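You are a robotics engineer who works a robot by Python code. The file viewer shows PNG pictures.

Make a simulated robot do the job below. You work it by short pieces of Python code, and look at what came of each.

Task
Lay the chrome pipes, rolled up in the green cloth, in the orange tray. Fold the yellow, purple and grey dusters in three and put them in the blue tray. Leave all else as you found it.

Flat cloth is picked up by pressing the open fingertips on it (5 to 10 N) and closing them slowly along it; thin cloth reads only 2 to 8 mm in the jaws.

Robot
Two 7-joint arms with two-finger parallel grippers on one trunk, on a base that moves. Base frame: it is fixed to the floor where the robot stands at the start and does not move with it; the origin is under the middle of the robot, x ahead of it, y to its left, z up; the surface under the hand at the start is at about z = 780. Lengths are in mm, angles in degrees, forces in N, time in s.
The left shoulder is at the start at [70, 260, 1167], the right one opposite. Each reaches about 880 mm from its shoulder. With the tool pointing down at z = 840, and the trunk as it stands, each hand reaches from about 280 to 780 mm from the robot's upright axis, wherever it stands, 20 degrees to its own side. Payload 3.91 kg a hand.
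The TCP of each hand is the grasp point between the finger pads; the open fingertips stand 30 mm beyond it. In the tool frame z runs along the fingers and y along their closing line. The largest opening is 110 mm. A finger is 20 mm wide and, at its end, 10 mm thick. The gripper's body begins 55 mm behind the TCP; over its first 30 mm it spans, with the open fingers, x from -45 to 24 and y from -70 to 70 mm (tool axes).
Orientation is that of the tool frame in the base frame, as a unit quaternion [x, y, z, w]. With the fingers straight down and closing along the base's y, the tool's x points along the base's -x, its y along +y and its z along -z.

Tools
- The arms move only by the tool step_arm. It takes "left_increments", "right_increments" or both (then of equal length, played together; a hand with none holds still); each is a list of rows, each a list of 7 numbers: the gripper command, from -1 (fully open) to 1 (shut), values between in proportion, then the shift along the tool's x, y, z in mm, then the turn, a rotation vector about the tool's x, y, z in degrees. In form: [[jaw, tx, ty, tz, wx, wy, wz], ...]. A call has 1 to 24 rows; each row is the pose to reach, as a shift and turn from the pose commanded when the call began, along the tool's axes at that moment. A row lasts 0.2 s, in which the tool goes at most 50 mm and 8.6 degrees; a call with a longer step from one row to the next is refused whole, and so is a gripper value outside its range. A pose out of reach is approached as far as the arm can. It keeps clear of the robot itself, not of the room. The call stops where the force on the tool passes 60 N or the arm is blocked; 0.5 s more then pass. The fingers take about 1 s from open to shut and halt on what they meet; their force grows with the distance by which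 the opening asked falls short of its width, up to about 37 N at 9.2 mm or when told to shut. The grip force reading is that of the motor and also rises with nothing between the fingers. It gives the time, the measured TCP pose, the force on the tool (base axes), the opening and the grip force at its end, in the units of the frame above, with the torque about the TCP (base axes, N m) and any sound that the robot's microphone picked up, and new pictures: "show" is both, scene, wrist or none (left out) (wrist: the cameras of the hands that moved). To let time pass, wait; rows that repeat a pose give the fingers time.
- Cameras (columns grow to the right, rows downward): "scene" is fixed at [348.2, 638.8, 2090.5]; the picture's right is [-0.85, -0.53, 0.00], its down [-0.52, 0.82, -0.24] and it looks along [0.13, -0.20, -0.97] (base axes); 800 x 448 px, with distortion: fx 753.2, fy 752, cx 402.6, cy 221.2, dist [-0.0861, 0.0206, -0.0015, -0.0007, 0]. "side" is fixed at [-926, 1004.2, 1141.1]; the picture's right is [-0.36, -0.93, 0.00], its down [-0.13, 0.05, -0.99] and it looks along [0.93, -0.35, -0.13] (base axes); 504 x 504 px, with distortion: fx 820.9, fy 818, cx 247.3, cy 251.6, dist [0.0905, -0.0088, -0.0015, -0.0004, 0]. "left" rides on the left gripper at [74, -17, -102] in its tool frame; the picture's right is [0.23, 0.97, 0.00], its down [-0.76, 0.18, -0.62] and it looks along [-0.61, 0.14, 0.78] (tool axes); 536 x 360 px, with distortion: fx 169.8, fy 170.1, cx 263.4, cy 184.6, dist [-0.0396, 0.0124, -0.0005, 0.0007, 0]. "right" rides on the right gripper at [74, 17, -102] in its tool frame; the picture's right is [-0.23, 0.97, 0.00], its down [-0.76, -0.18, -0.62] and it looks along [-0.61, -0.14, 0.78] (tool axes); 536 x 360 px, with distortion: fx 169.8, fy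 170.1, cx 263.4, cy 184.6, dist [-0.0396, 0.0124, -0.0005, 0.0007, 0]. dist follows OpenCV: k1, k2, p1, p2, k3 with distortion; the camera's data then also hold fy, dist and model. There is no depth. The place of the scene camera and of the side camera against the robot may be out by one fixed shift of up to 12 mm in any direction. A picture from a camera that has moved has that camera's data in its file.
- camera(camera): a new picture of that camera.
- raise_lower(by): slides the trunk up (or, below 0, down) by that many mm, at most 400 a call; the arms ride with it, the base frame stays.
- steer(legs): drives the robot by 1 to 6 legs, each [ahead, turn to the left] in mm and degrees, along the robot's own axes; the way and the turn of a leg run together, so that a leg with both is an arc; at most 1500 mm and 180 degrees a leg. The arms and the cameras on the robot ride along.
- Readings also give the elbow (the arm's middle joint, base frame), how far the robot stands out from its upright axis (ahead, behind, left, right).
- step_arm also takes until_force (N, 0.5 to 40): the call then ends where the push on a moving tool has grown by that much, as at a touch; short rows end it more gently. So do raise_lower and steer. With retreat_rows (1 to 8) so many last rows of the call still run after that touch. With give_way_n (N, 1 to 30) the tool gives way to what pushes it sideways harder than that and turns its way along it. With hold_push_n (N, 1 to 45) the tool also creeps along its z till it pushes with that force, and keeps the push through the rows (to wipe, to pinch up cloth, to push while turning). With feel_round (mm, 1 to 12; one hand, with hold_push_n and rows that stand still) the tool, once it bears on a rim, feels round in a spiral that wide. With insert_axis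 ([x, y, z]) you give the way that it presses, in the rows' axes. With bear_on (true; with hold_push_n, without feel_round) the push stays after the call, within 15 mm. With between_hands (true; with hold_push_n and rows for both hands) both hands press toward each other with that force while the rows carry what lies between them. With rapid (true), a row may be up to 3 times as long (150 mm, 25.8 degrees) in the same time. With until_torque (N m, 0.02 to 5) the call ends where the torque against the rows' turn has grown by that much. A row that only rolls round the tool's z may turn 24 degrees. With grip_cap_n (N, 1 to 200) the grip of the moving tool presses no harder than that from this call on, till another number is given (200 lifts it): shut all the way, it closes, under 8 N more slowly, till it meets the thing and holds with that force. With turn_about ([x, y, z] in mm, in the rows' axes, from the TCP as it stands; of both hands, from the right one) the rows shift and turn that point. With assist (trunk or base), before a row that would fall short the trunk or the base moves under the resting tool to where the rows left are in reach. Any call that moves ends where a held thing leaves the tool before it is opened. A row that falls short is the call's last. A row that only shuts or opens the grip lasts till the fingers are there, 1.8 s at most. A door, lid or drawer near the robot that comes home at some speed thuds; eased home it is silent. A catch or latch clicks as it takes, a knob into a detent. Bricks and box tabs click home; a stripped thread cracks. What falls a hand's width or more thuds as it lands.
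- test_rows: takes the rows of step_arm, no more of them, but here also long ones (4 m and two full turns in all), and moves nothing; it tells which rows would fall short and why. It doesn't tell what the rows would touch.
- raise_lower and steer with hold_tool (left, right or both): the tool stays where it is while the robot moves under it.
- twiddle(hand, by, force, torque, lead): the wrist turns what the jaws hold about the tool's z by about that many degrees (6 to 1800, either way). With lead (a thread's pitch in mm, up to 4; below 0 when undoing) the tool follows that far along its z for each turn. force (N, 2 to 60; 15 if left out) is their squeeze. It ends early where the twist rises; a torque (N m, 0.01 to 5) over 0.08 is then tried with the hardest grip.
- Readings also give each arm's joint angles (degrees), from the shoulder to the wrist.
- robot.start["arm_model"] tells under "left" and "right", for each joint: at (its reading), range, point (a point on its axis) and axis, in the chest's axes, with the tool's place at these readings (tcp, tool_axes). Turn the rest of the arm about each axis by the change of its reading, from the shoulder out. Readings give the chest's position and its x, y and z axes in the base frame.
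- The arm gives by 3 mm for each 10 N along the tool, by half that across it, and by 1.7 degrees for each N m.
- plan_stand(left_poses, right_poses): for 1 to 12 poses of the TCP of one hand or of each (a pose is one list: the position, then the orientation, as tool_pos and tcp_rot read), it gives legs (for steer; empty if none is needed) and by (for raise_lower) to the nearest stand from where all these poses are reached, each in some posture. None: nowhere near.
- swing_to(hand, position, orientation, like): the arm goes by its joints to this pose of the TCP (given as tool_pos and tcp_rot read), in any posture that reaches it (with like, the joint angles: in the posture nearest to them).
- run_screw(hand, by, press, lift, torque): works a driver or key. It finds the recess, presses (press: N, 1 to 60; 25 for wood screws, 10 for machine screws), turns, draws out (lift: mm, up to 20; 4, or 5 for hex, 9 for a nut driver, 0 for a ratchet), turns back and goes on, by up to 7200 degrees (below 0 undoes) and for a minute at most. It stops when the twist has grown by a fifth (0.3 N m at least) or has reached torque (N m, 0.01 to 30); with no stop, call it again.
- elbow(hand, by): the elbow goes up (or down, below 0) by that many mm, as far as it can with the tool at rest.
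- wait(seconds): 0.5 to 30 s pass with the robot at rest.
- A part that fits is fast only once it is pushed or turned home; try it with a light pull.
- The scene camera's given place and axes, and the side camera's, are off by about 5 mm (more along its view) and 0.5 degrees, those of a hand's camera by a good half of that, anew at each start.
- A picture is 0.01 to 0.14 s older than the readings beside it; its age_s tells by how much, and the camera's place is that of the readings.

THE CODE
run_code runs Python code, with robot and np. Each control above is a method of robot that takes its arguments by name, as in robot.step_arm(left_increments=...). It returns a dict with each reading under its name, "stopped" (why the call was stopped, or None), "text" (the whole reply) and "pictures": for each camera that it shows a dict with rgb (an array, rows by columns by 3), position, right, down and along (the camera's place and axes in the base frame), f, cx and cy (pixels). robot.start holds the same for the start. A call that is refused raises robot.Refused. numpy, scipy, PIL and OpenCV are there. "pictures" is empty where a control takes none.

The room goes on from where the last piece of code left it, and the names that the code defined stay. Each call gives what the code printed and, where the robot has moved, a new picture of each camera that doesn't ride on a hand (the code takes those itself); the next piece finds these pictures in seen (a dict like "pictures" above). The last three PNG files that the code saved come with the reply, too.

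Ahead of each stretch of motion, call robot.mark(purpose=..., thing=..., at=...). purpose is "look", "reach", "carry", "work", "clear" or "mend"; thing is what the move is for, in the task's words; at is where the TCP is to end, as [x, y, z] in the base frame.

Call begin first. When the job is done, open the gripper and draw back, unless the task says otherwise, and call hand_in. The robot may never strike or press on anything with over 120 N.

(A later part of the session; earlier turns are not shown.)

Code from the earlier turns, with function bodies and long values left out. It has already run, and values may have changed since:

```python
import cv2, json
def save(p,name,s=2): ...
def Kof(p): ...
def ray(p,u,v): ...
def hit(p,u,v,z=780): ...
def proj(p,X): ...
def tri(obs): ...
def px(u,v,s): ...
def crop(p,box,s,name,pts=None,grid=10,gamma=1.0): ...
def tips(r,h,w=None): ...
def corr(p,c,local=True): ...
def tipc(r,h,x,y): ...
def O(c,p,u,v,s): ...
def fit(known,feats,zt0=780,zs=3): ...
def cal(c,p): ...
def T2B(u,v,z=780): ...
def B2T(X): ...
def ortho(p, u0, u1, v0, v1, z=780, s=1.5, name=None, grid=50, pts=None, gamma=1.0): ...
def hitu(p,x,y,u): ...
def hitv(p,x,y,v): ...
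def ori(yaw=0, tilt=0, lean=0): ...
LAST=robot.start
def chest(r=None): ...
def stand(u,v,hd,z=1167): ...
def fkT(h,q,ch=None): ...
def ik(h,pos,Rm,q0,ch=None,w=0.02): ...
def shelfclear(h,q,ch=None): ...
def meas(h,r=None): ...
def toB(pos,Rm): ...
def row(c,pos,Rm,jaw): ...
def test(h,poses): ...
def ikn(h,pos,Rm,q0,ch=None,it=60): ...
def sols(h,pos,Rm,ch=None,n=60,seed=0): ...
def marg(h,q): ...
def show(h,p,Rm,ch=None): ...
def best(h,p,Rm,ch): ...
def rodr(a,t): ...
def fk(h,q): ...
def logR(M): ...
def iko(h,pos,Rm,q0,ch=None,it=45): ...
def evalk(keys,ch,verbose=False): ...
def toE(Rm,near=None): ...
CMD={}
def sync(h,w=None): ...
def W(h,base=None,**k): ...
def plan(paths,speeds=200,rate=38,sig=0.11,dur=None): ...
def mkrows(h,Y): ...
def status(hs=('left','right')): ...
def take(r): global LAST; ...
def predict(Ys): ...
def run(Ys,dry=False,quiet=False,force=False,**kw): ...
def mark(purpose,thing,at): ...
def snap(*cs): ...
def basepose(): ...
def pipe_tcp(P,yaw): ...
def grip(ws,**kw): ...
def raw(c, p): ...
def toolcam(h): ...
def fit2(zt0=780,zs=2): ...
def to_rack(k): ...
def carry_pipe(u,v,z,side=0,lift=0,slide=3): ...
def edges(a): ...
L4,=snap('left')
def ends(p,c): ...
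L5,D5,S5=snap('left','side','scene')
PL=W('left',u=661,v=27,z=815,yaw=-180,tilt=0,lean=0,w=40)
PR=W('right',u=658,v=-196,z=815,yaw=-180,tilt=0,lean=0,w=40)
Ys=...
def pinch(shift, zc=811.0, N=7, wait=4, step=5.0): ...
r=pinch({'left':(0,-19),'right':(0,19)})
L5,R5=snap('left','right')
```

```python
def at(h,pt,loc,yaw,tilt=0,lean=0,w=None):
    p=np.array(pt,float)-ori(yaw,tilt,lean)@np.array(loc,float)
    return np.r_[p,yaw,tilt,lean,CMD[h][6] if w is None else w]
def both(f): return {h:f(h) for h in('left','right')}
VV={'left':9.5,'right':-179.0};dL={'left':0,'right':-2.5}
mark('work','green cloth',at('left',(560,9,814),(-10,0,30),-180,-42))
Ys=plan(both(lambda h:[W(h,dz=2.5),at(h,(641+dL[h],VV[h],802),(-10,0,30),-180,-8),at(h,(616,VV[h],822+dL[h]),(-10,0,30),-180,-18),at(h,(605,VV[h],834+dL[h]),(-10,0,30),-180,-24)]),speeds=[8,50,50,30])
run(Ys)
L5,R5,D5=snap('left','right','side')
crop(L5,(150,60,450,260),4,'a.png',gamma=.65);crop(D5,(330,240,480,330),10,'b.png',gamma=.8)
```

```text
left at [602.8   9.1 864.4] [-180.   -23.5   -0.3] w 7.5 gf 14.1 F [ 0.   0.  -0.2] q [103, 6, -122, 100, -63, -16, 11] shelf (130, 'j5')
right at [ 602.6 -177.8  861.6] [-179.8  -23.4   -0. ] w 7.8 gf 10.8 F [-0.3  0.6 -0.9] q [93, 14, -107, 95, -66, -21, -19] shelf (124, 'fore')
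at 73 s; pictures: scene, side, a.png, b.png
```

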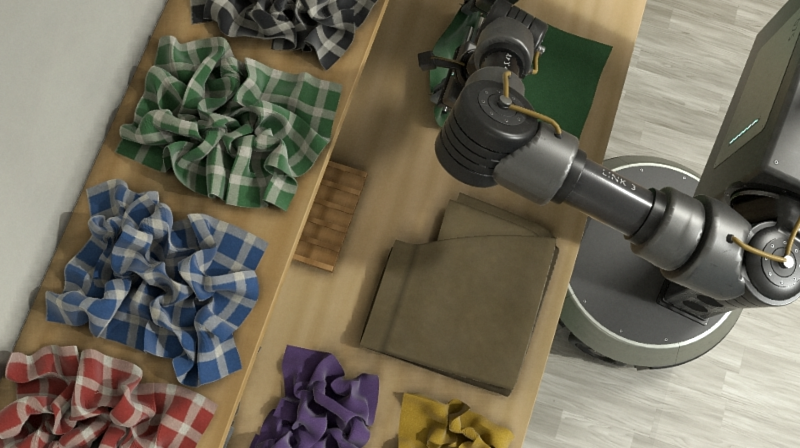

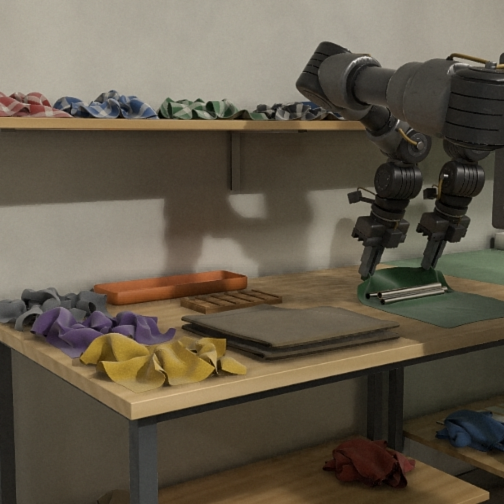

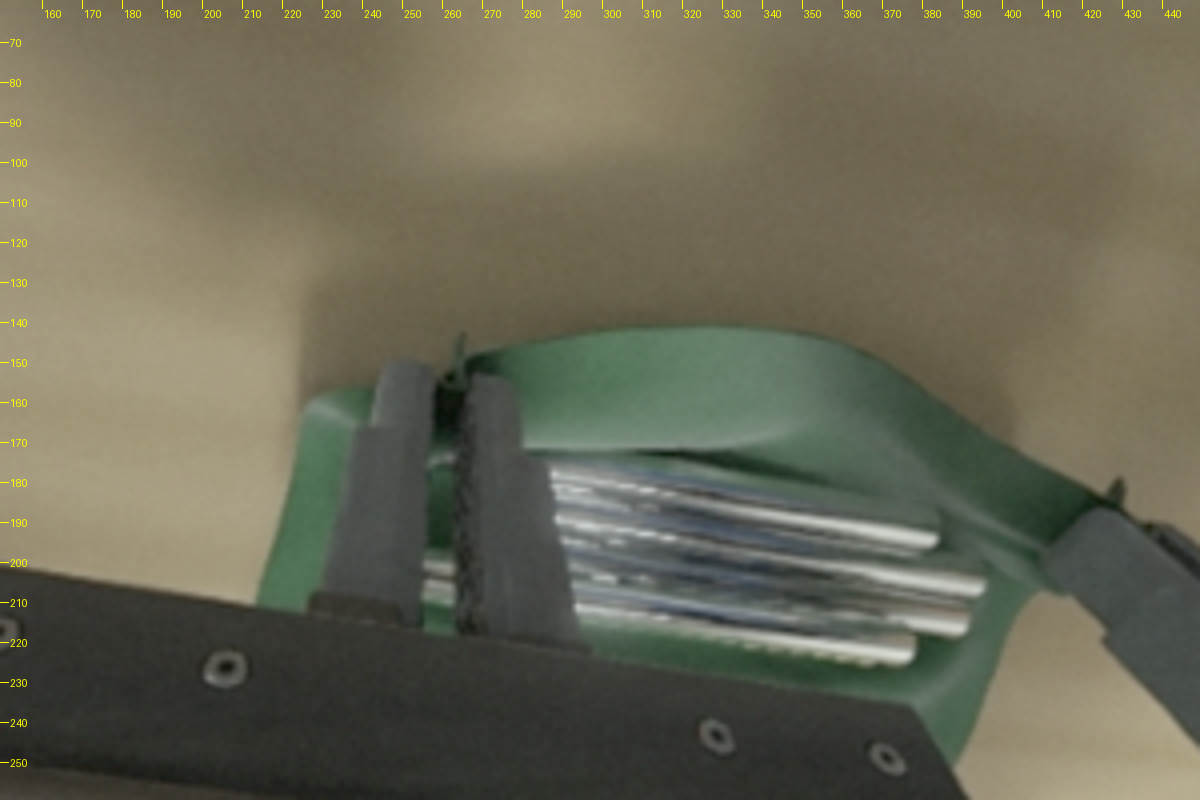

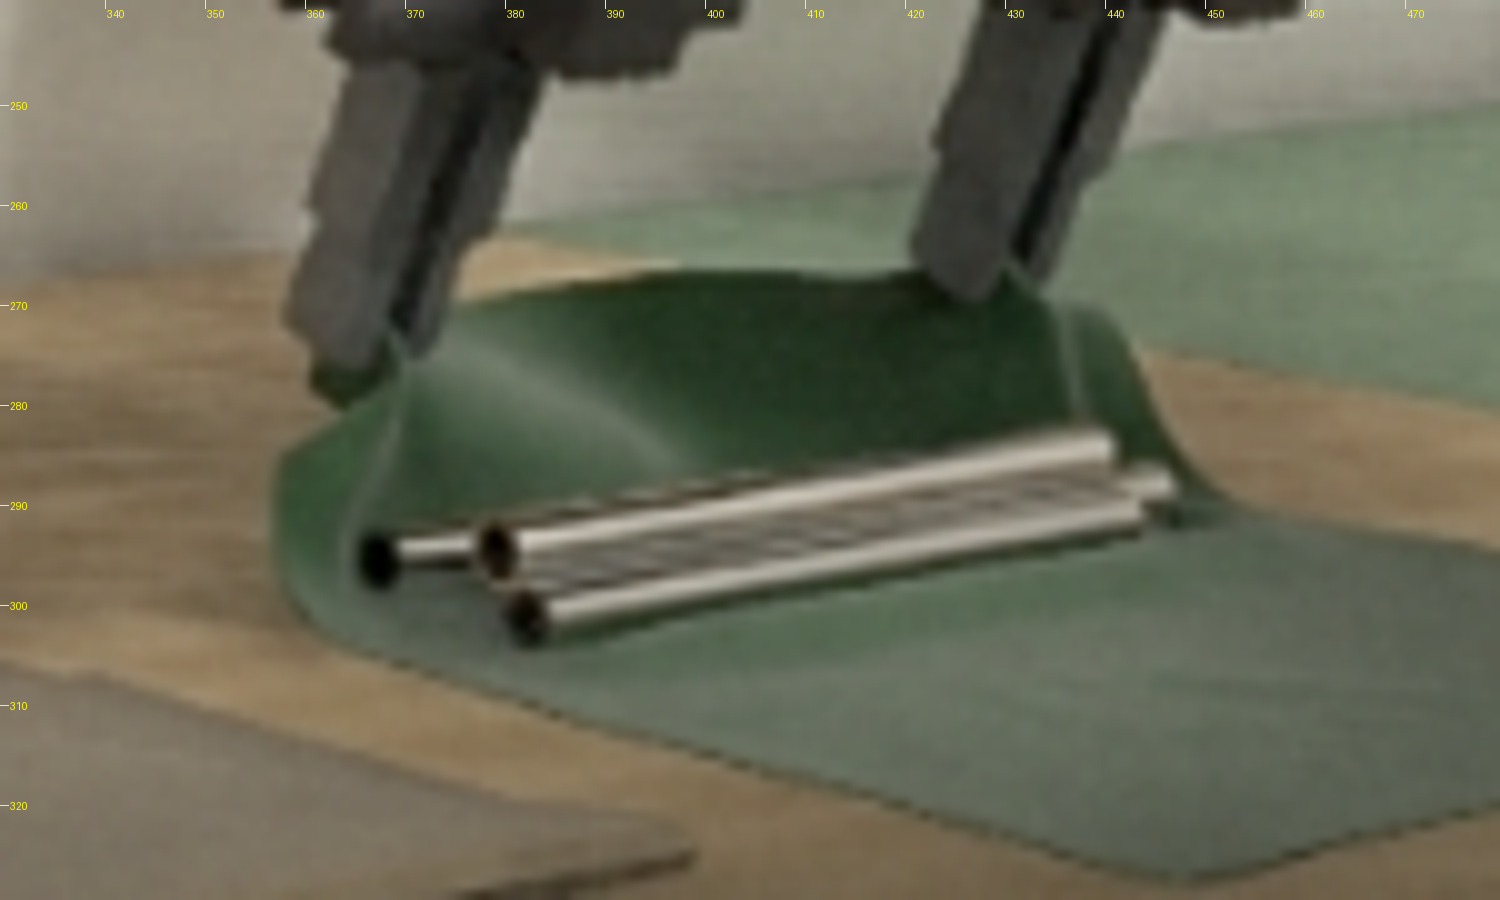

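```python
VV={'left':13,'right':-182.0}
Ys=plan(both(lambda h:[at(h,(598,VV[h],843+dL[h]),(-10,0,30),-180,-30),at(h,(574,VV[h],839+dL[h]),(-10,0,30),-180,-37)]),speeds=30)
run(Ys)
L5,R5,D5=snap('left','right','side')
crop(L5,(150,60,450,260),4,'a.png',gamma=.65);crop(D5,(330,240,480,330),10,'b.png',gamma=.6)
```

```text
left at [565.   12.4 867.8] [-180.2  -36.6   -0.2] w 7.5 gf 13.6 F [-0.2  0.  -0.1] q [103, 0, -125, 114, -72, -33, 33] shelf (138, 'upper')
right at [ 565.5 -181.7  865.6] [-179.7  -36.4   -0.3] w 7.8 gf 10.5 F [ 0.2  1.1 -0.4] q [92, 17, -110, 112, -68, -41, -6] shelf (189, 'j5')
at 75 s; pictures: scene, side, a.png, b.png
```

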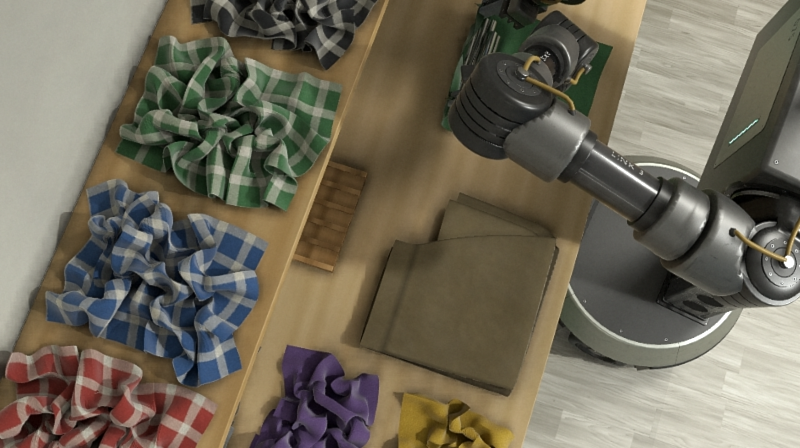

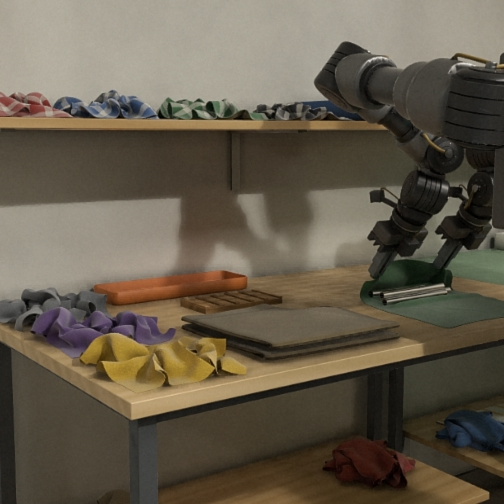

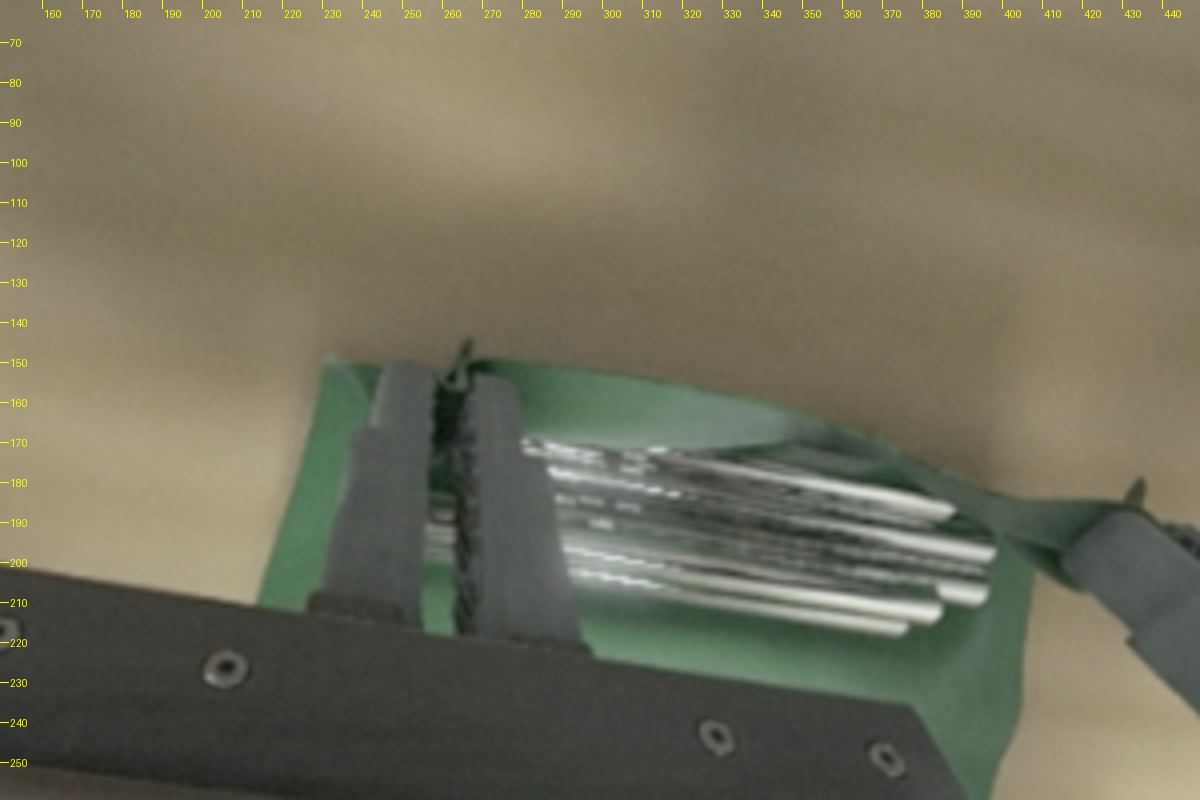

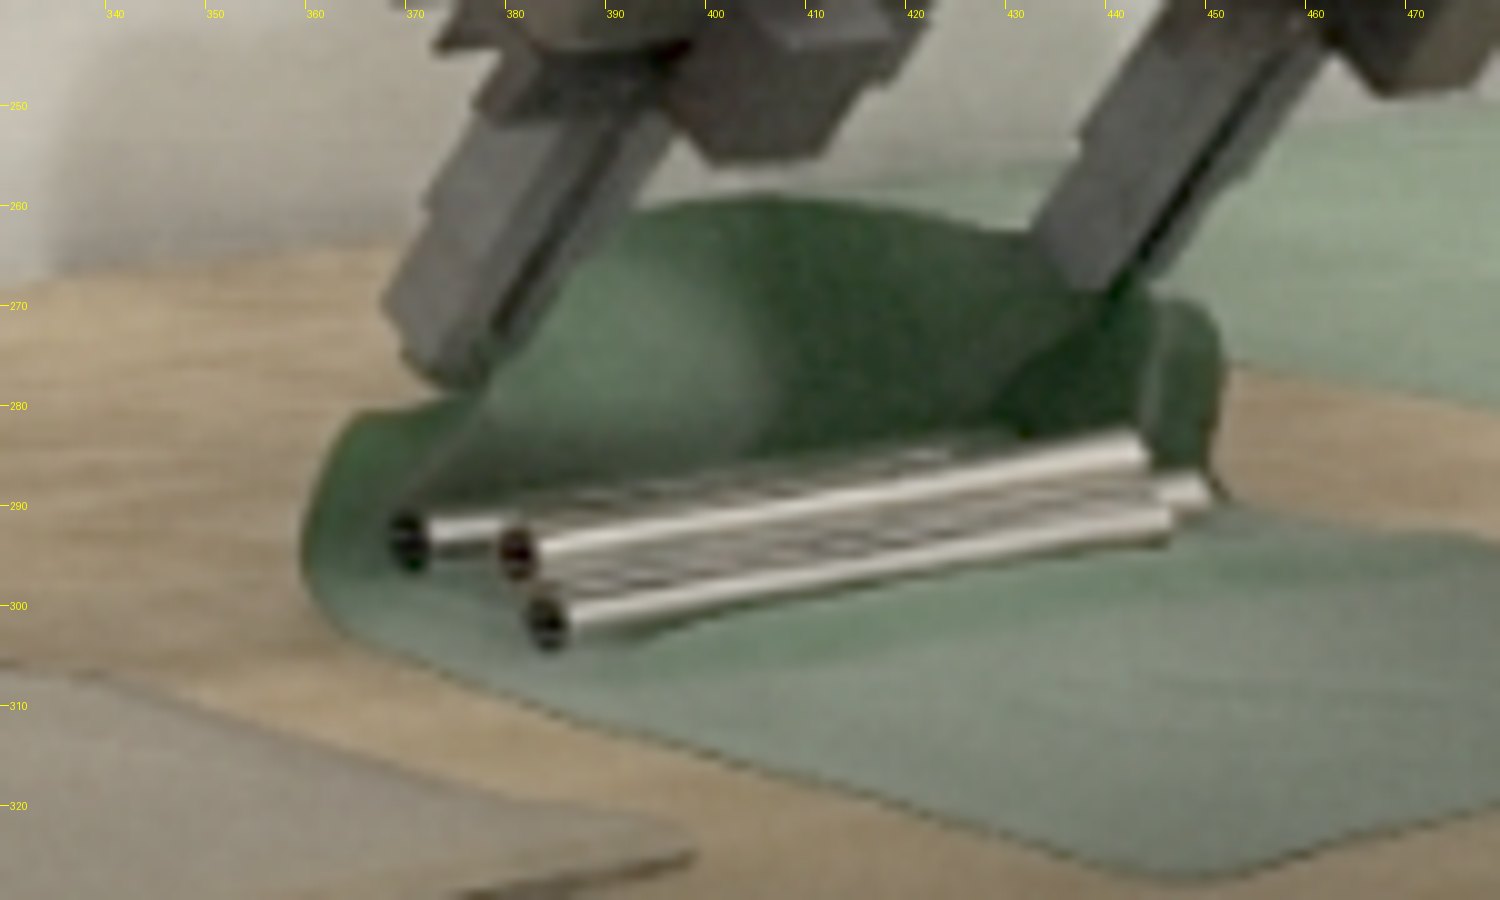

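```python
VV={'left':17,'right':-186.0}
Ys=plan(both(lambda h:[at(h,(572,VV[h],856+dL[h]),(-10,0,30),-180,-39),at(h,(556,VV[h],853+dL[h]),(-10,0,30),-180,-41)]),speeds=30)
run(Ys)
L5,R5,D5=snap('left','right','side')
crop(L5,(150,60,450,260),4,'a.png',gamma=.65);crop(D5,(330,240,480,330),10,'b.png',gamma=.6)
```

```text
left at [544.8  15.8 881.5] [-180.1  -40.6   -0.2] w 7.5 gf 14.8 F [ 0.  -0.7  0. ] q [107, -6, -130, 120, -73, -35, 46] shelf (158, 'upper')
right at [ 545.2 -185.5  879.2] [-179.5  -40.4   -0.2] w 7.8 gf 10.3 F [-0.2  1.7 -0.4] q [97, 15, -115, 119, -69, -46, 4] shelf (216, 'upper')
at 77 s; pictures: scene, side, a.png, b.png
```

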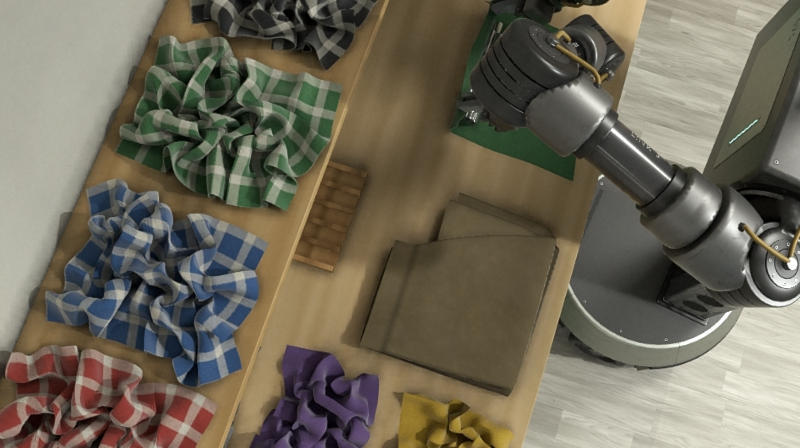

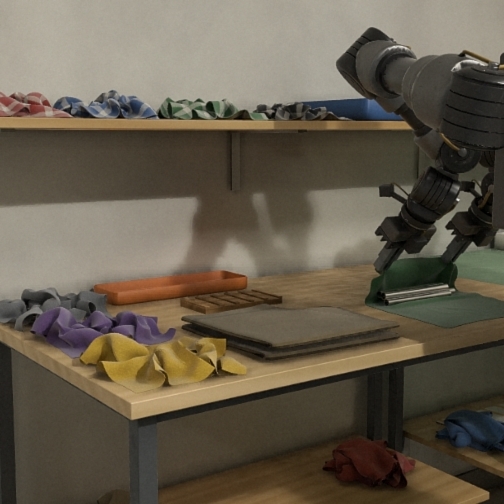

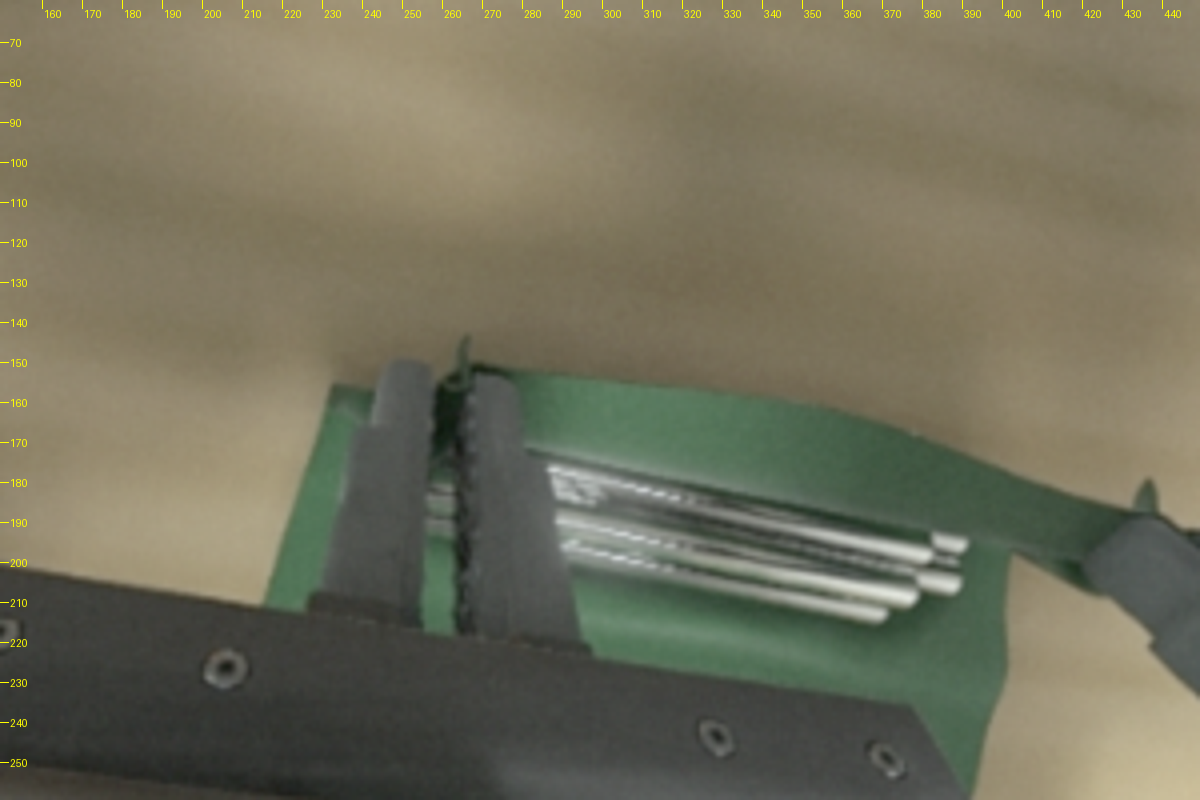

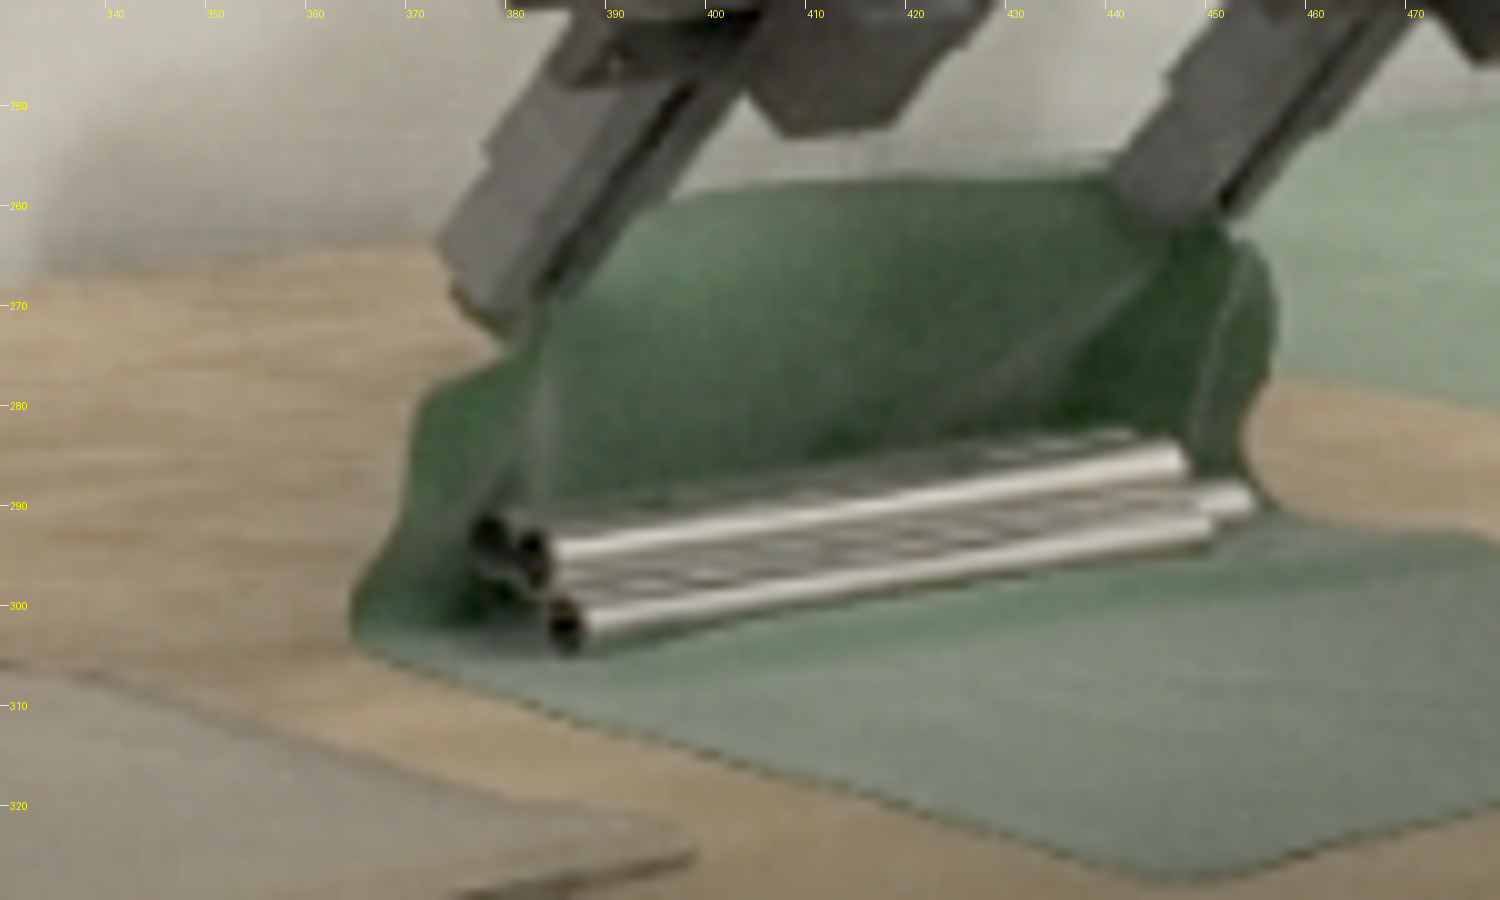

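```python
print([hitv(D5,*q,18) for q in [(386.2,302),(382.8,295),(378.8,293)]])
VV={'left':19,'right':-188.0}
Ys=plan(both(lambda h:[at(h,(533,VV[h],836),(-10,0,30),-180,-42),at(h,(521-dL[h],VV[h],815),(-10,0,30),-180,-42),at(h,(523-dL[h],VV[h],797),(-10,0,30),-180,-42)]),speeds=40)
run(Ys)
L5,R5,D5=snap('left','right','side')
crop(L5,(150,60,450,260),4,'a.png',gamma=.65);crop(D5,(330,240,480,330),10,'b.png',gamma=.6);crop(R5,(80,60,380,260),4,'c.png',gamma=.65)
```

```text
[array([540.6,  18. , 788.4]), array([550.8,  18. , 801.4]), array([562.5,  18. , 803.7])]
left at [510.1  17.2 825.7] [-180.5  -41.7   -0.1] w 7.8 gf 14.6 F [-0.3 -4.1  0.9] q [99, -14, -136, 120, -78, -42, 59] shelf (159, 'upper')
right at [ 512.9 -186.6  826. ] [-179.6  -41.6   -0.5] w 8.1 gf 11.3 F [0.2 4.8 1.3] q [91, 13, -122, 121, -68, -56, 10] shelf (210, 'upper')
at 80 s; pictures: scene, side, a.png, b.png, c.png
```

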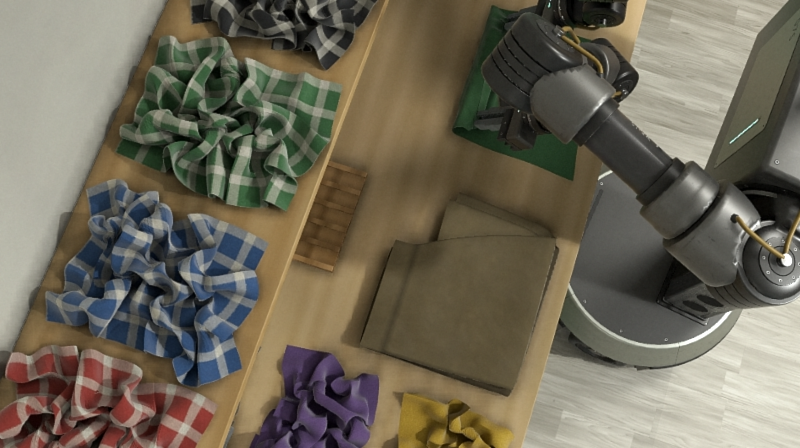

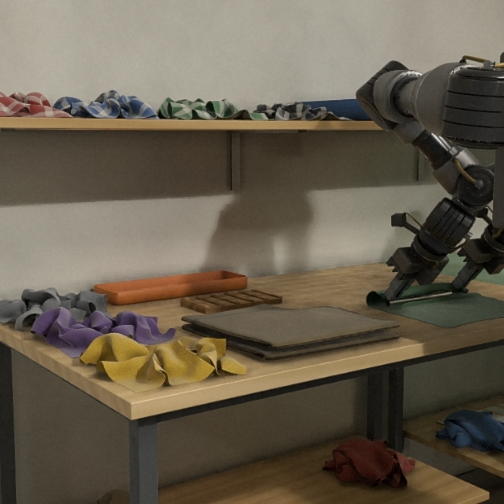

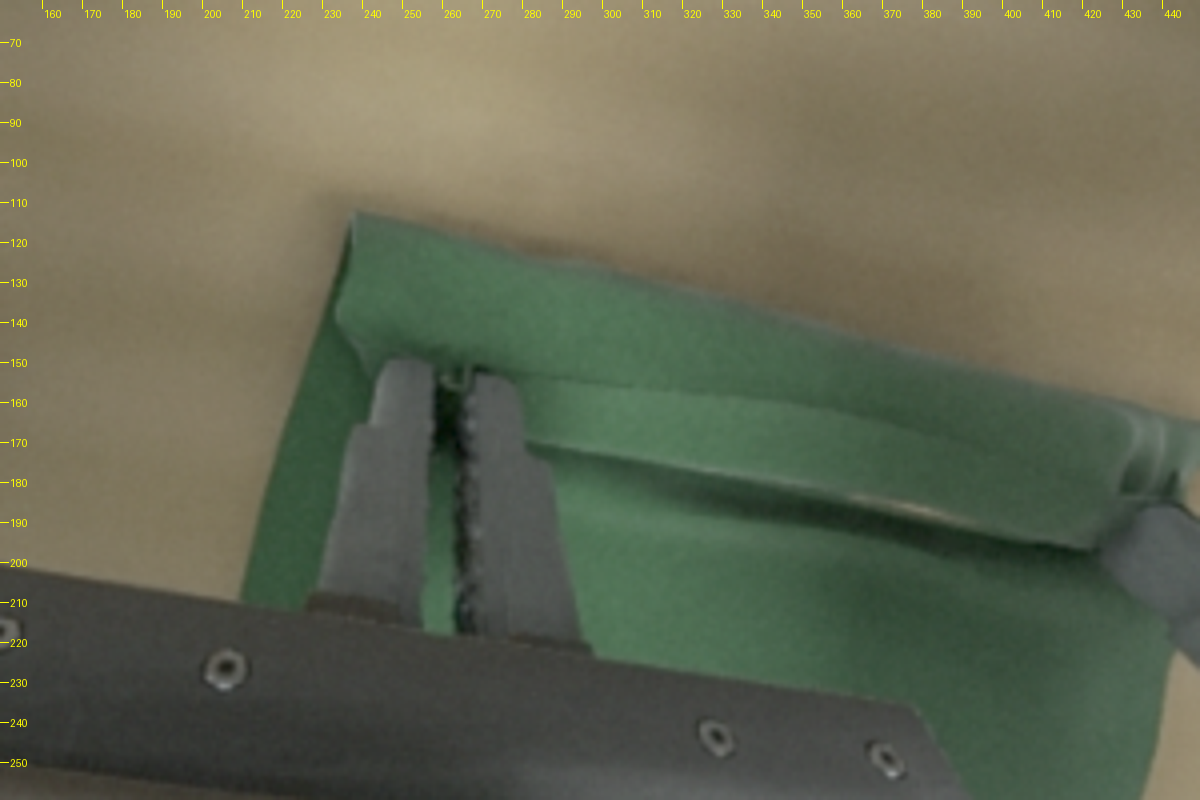

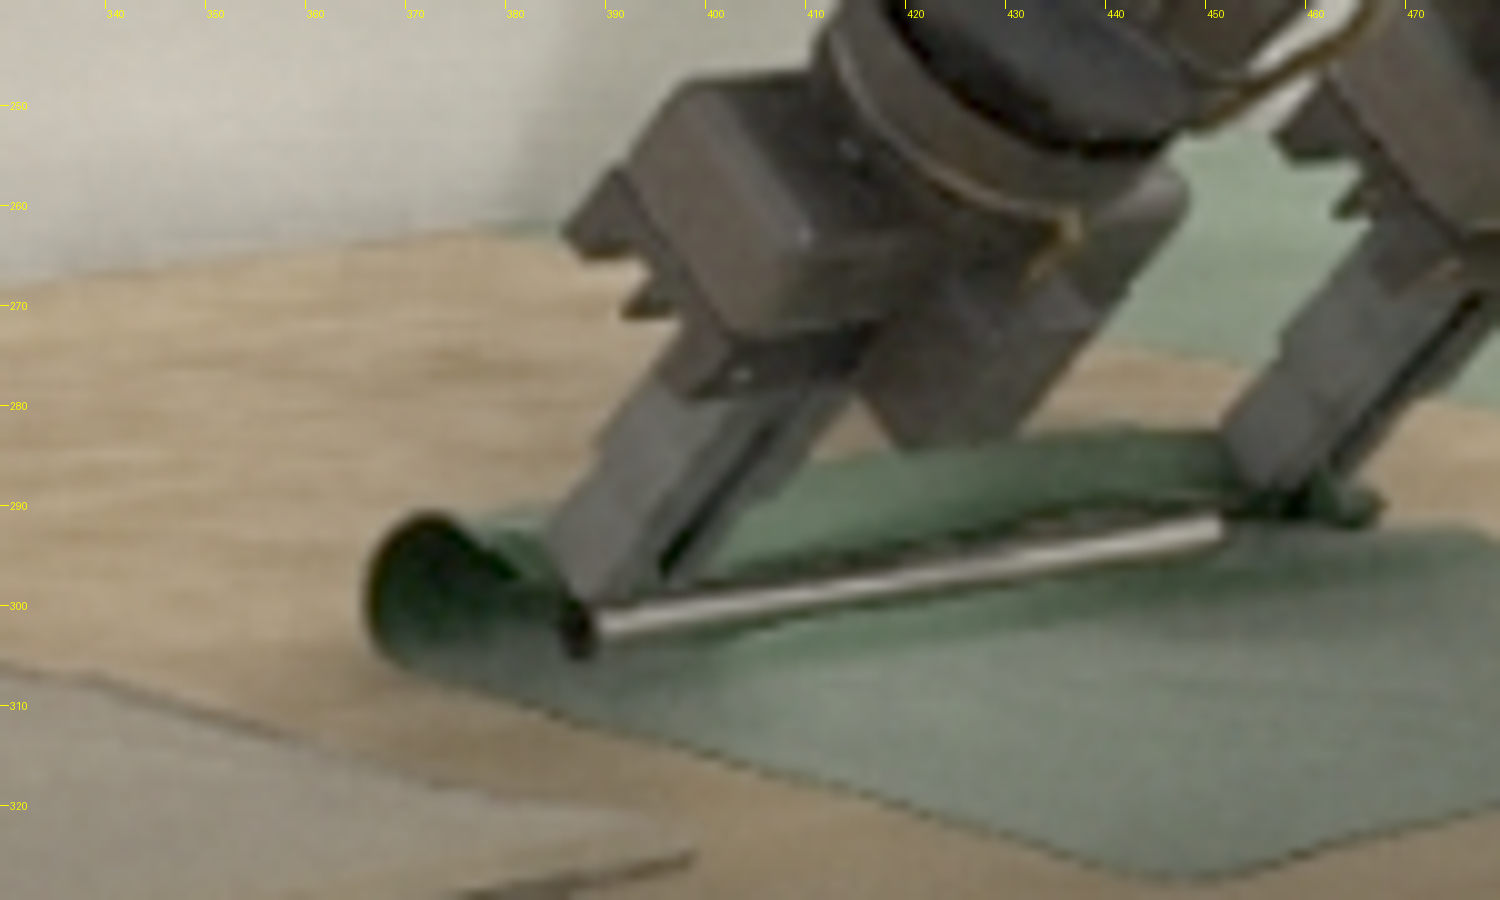

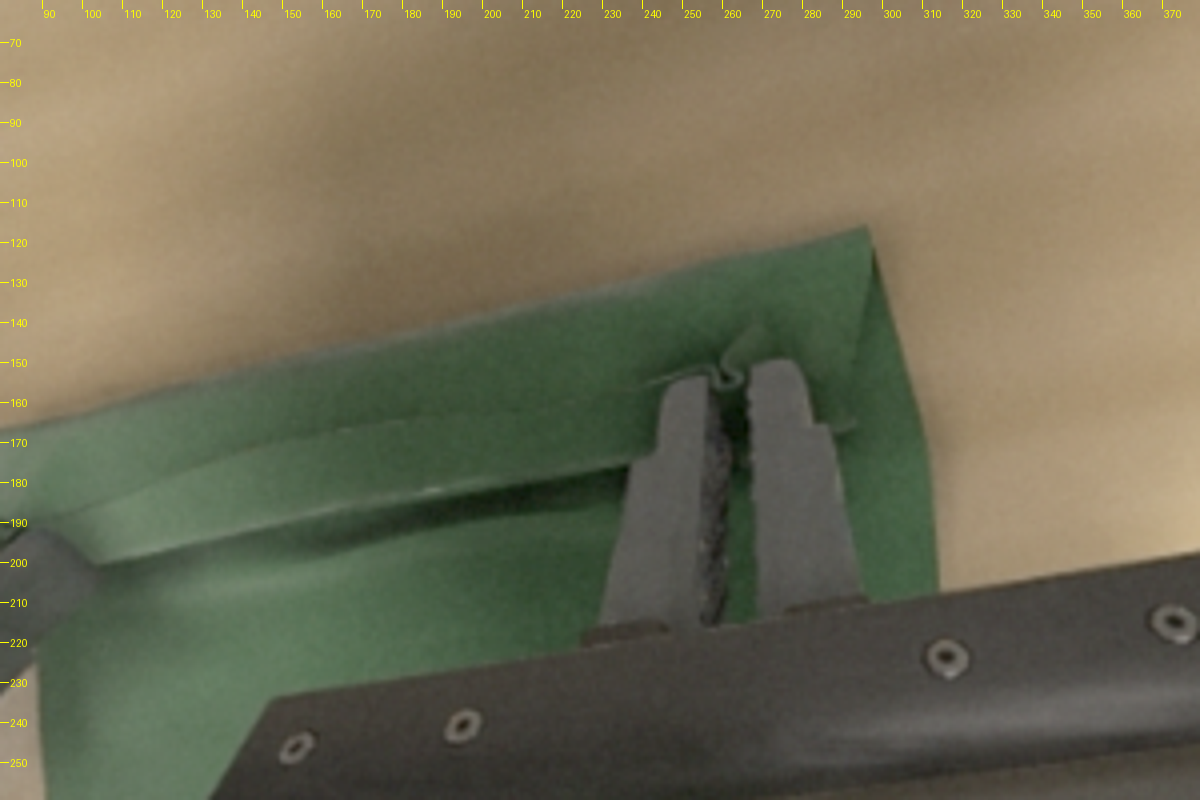

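```python
mark('clear','green cloth',W('right',du=-40,dz=30))
Ys=plan({'left':[W('left',dv=-3),W('left',dv=-3),W('left',dv=-3)],'right':[W('right',dv=3),W('right',dv=-4,w=28),W('right',du=-40,dz=22,dv=-4,w=34)]},speeds=60,dur=[.2,.7,0])
run(Ys)
L5,R5,D5=snap('left','right','side')
crop(L5,(150,60,520,260),4,'a.png',gamma=.65);crop(D5,(330,240,480,330),10,'b.png',gamma=.6);crop(R5,(80,30,380,230),4,'c.png',gamma=.65)
```

```text
left at [510.7  15.  825.8] [-180.3  -41.5   -0.4] w 7.5 gf 14.6 F [-0.6 -0.2  0.8] q [99, -14, -136, 120, -78, -41, 59] shelf (159, 'upper')
right at [ 474.  -191.9  847.5] [-179.9  -41.3   -0.3] w 35.1 gf 0.2 F [ 0.3  1.2 -0.2] q [99, 2, -132, 131, -75, -55, 37] shelf (198, 'upper')
at 83 s; pictures: scene, side, a.png, b.png, c.png
```

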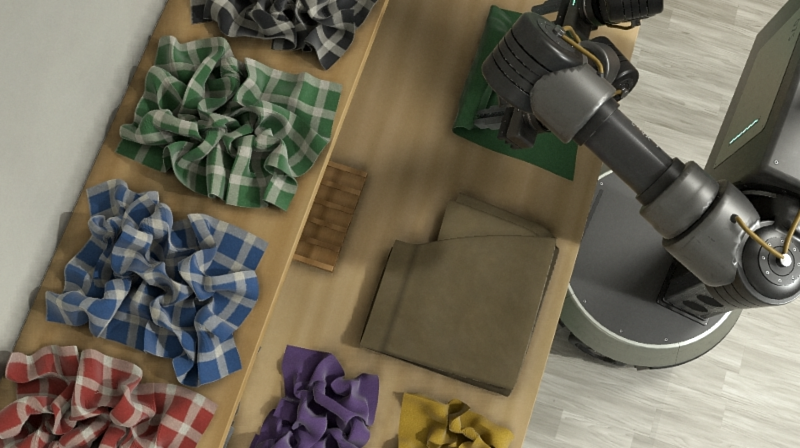

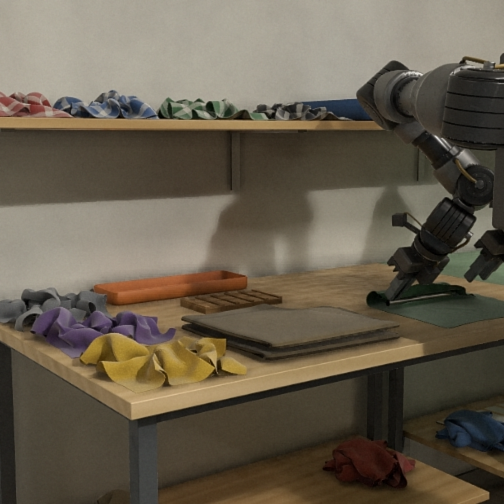

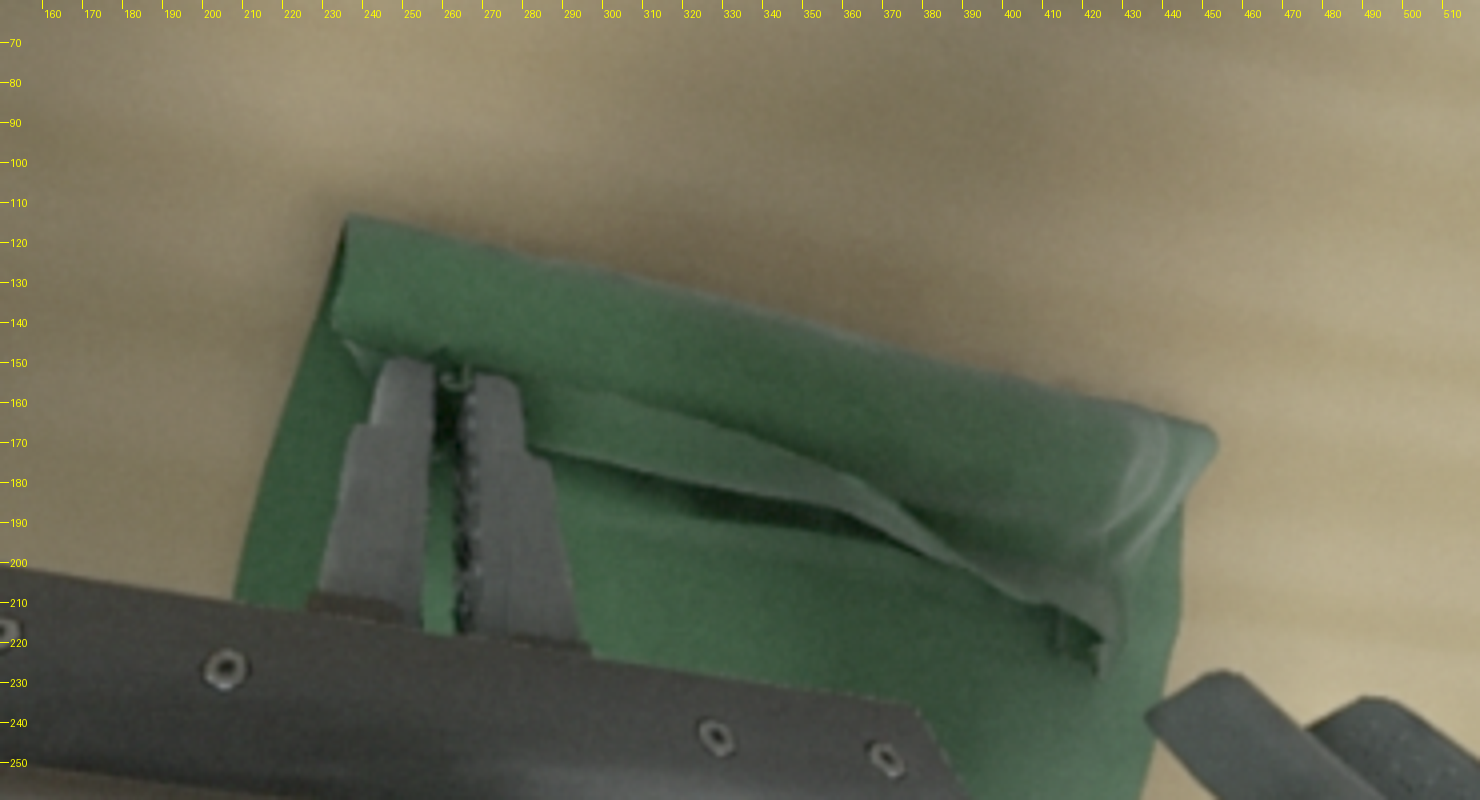

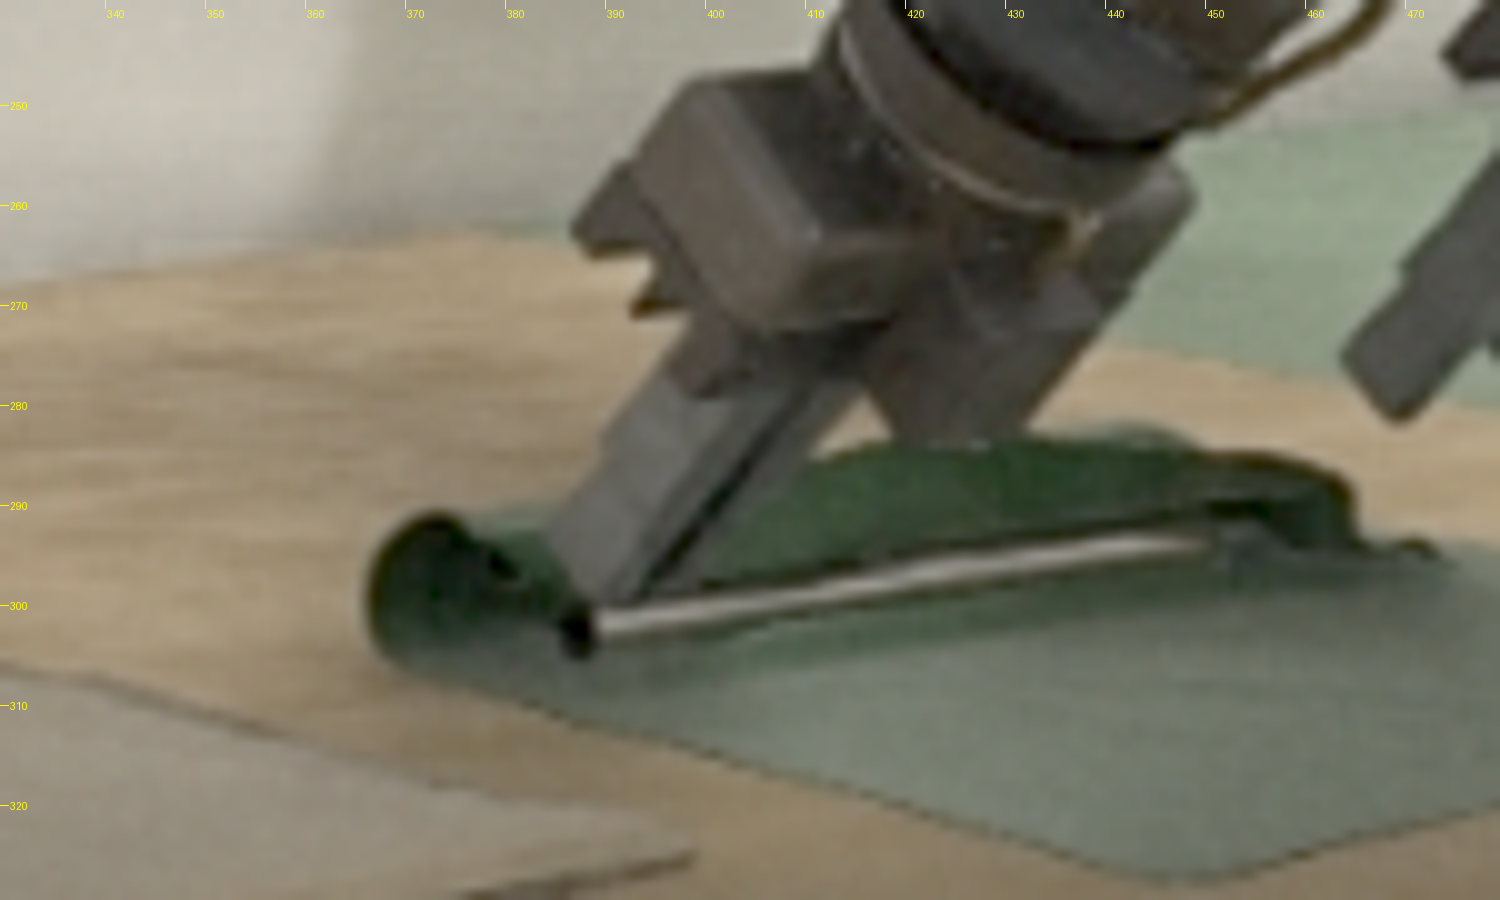

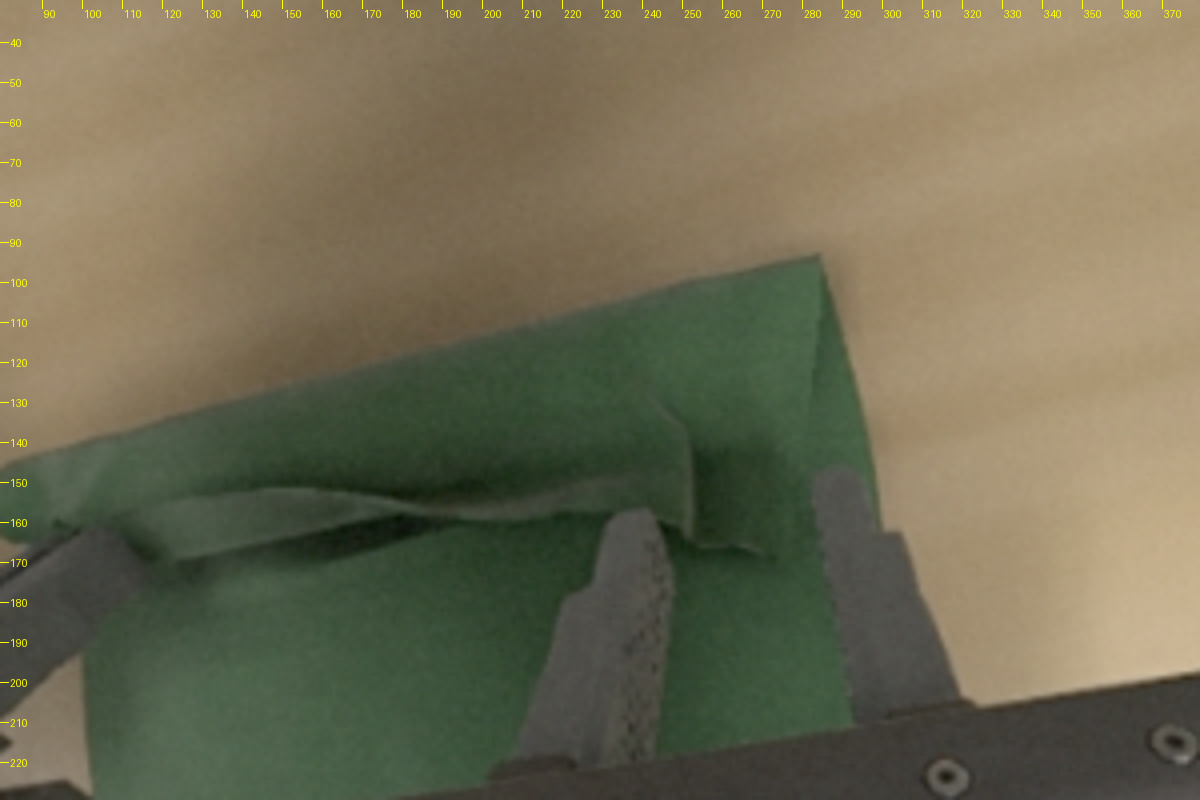

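```python
PL=W('left',u=356,v=5,z=820,yaw=-90,tilt=0,lean=0,w=28);PR=W('right',u=354,v=-168,z=820,yaw=-270,tilt=0,lean=0,w=28)
Ys=plan({'left':[W('left',dv=7,w=28),W('left',du=-35,dz=24,dv=7,w=30,tilt=-36,yaw=-172),W('left',PL,du=25,dz=25,dv=10,yaw=-105,tilt=-4),PL],
         'right':[W('right',du=-8,dz=4,tilt=-33,yaw=-188),W('right',du=-25,dz=8,tilt=-25,yaw=-205),W('right',PR,du=18,dz=22,dv=-10,yaw=-260,tilt=-3),PR]},speeds=[60,80,200,80],dur=[.7,0,0,0])
run(Ys,dry=True)
mark('reach','green cloth',PL)
run(Ys)
L5,R5,D5,S5=snap('left','right','side','scene')
ortho(L5,290,620,-120,120,z=781,s=3,name='a.png',grid=10,gamma=.7);ortho(R5,290,620,-290,-50,z=781,s=3,name='b.png',grid=10,gamma=.7);crop(D5,(330,240,504,340),8,'c.png',gamma=.6)
```

```text
predict left 20 rows; shelf (131, 'upper') (136, 'upper') margin 6 end q [  98.   -2. -120.  128.  -61.  -11.  133.]
 predict right 20 rows; shelf (198, 'upper') (199, 'upper') margin 11 end q [  99.    8. -123.  131.  -60.  -13.  109.]
  left hand would fall short: row 9, 10, 11, 12, 13 (row 9: the arm would meet the other arm; short by 8.0 mm and 6.0 degrees; another posture of the arm reaches the last pose; with assist the robot looks for a place from which the rows are in reach)
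Traceback (most recent call last):
  File "code34", line 7, in <module>
    run(Ys)
    ~~~^^^^
  File "code11", line 65, in run
    if 'every row is in reach' not in t: raise RuntimeError(t)
                                         ^^^^^^^^^^^^^^^^^^^^^
RuntimeError: left hand would fall short: row 9, 10, 11, 12, 13 (row 9: the arm would meet the other arm; short by 8.0 mm and 6.0 degrees; another posture of the arm reaches the last pose; with assist the robot looks for a place from which the rows are in reach)
at 83 s; pictures: scene, side
```

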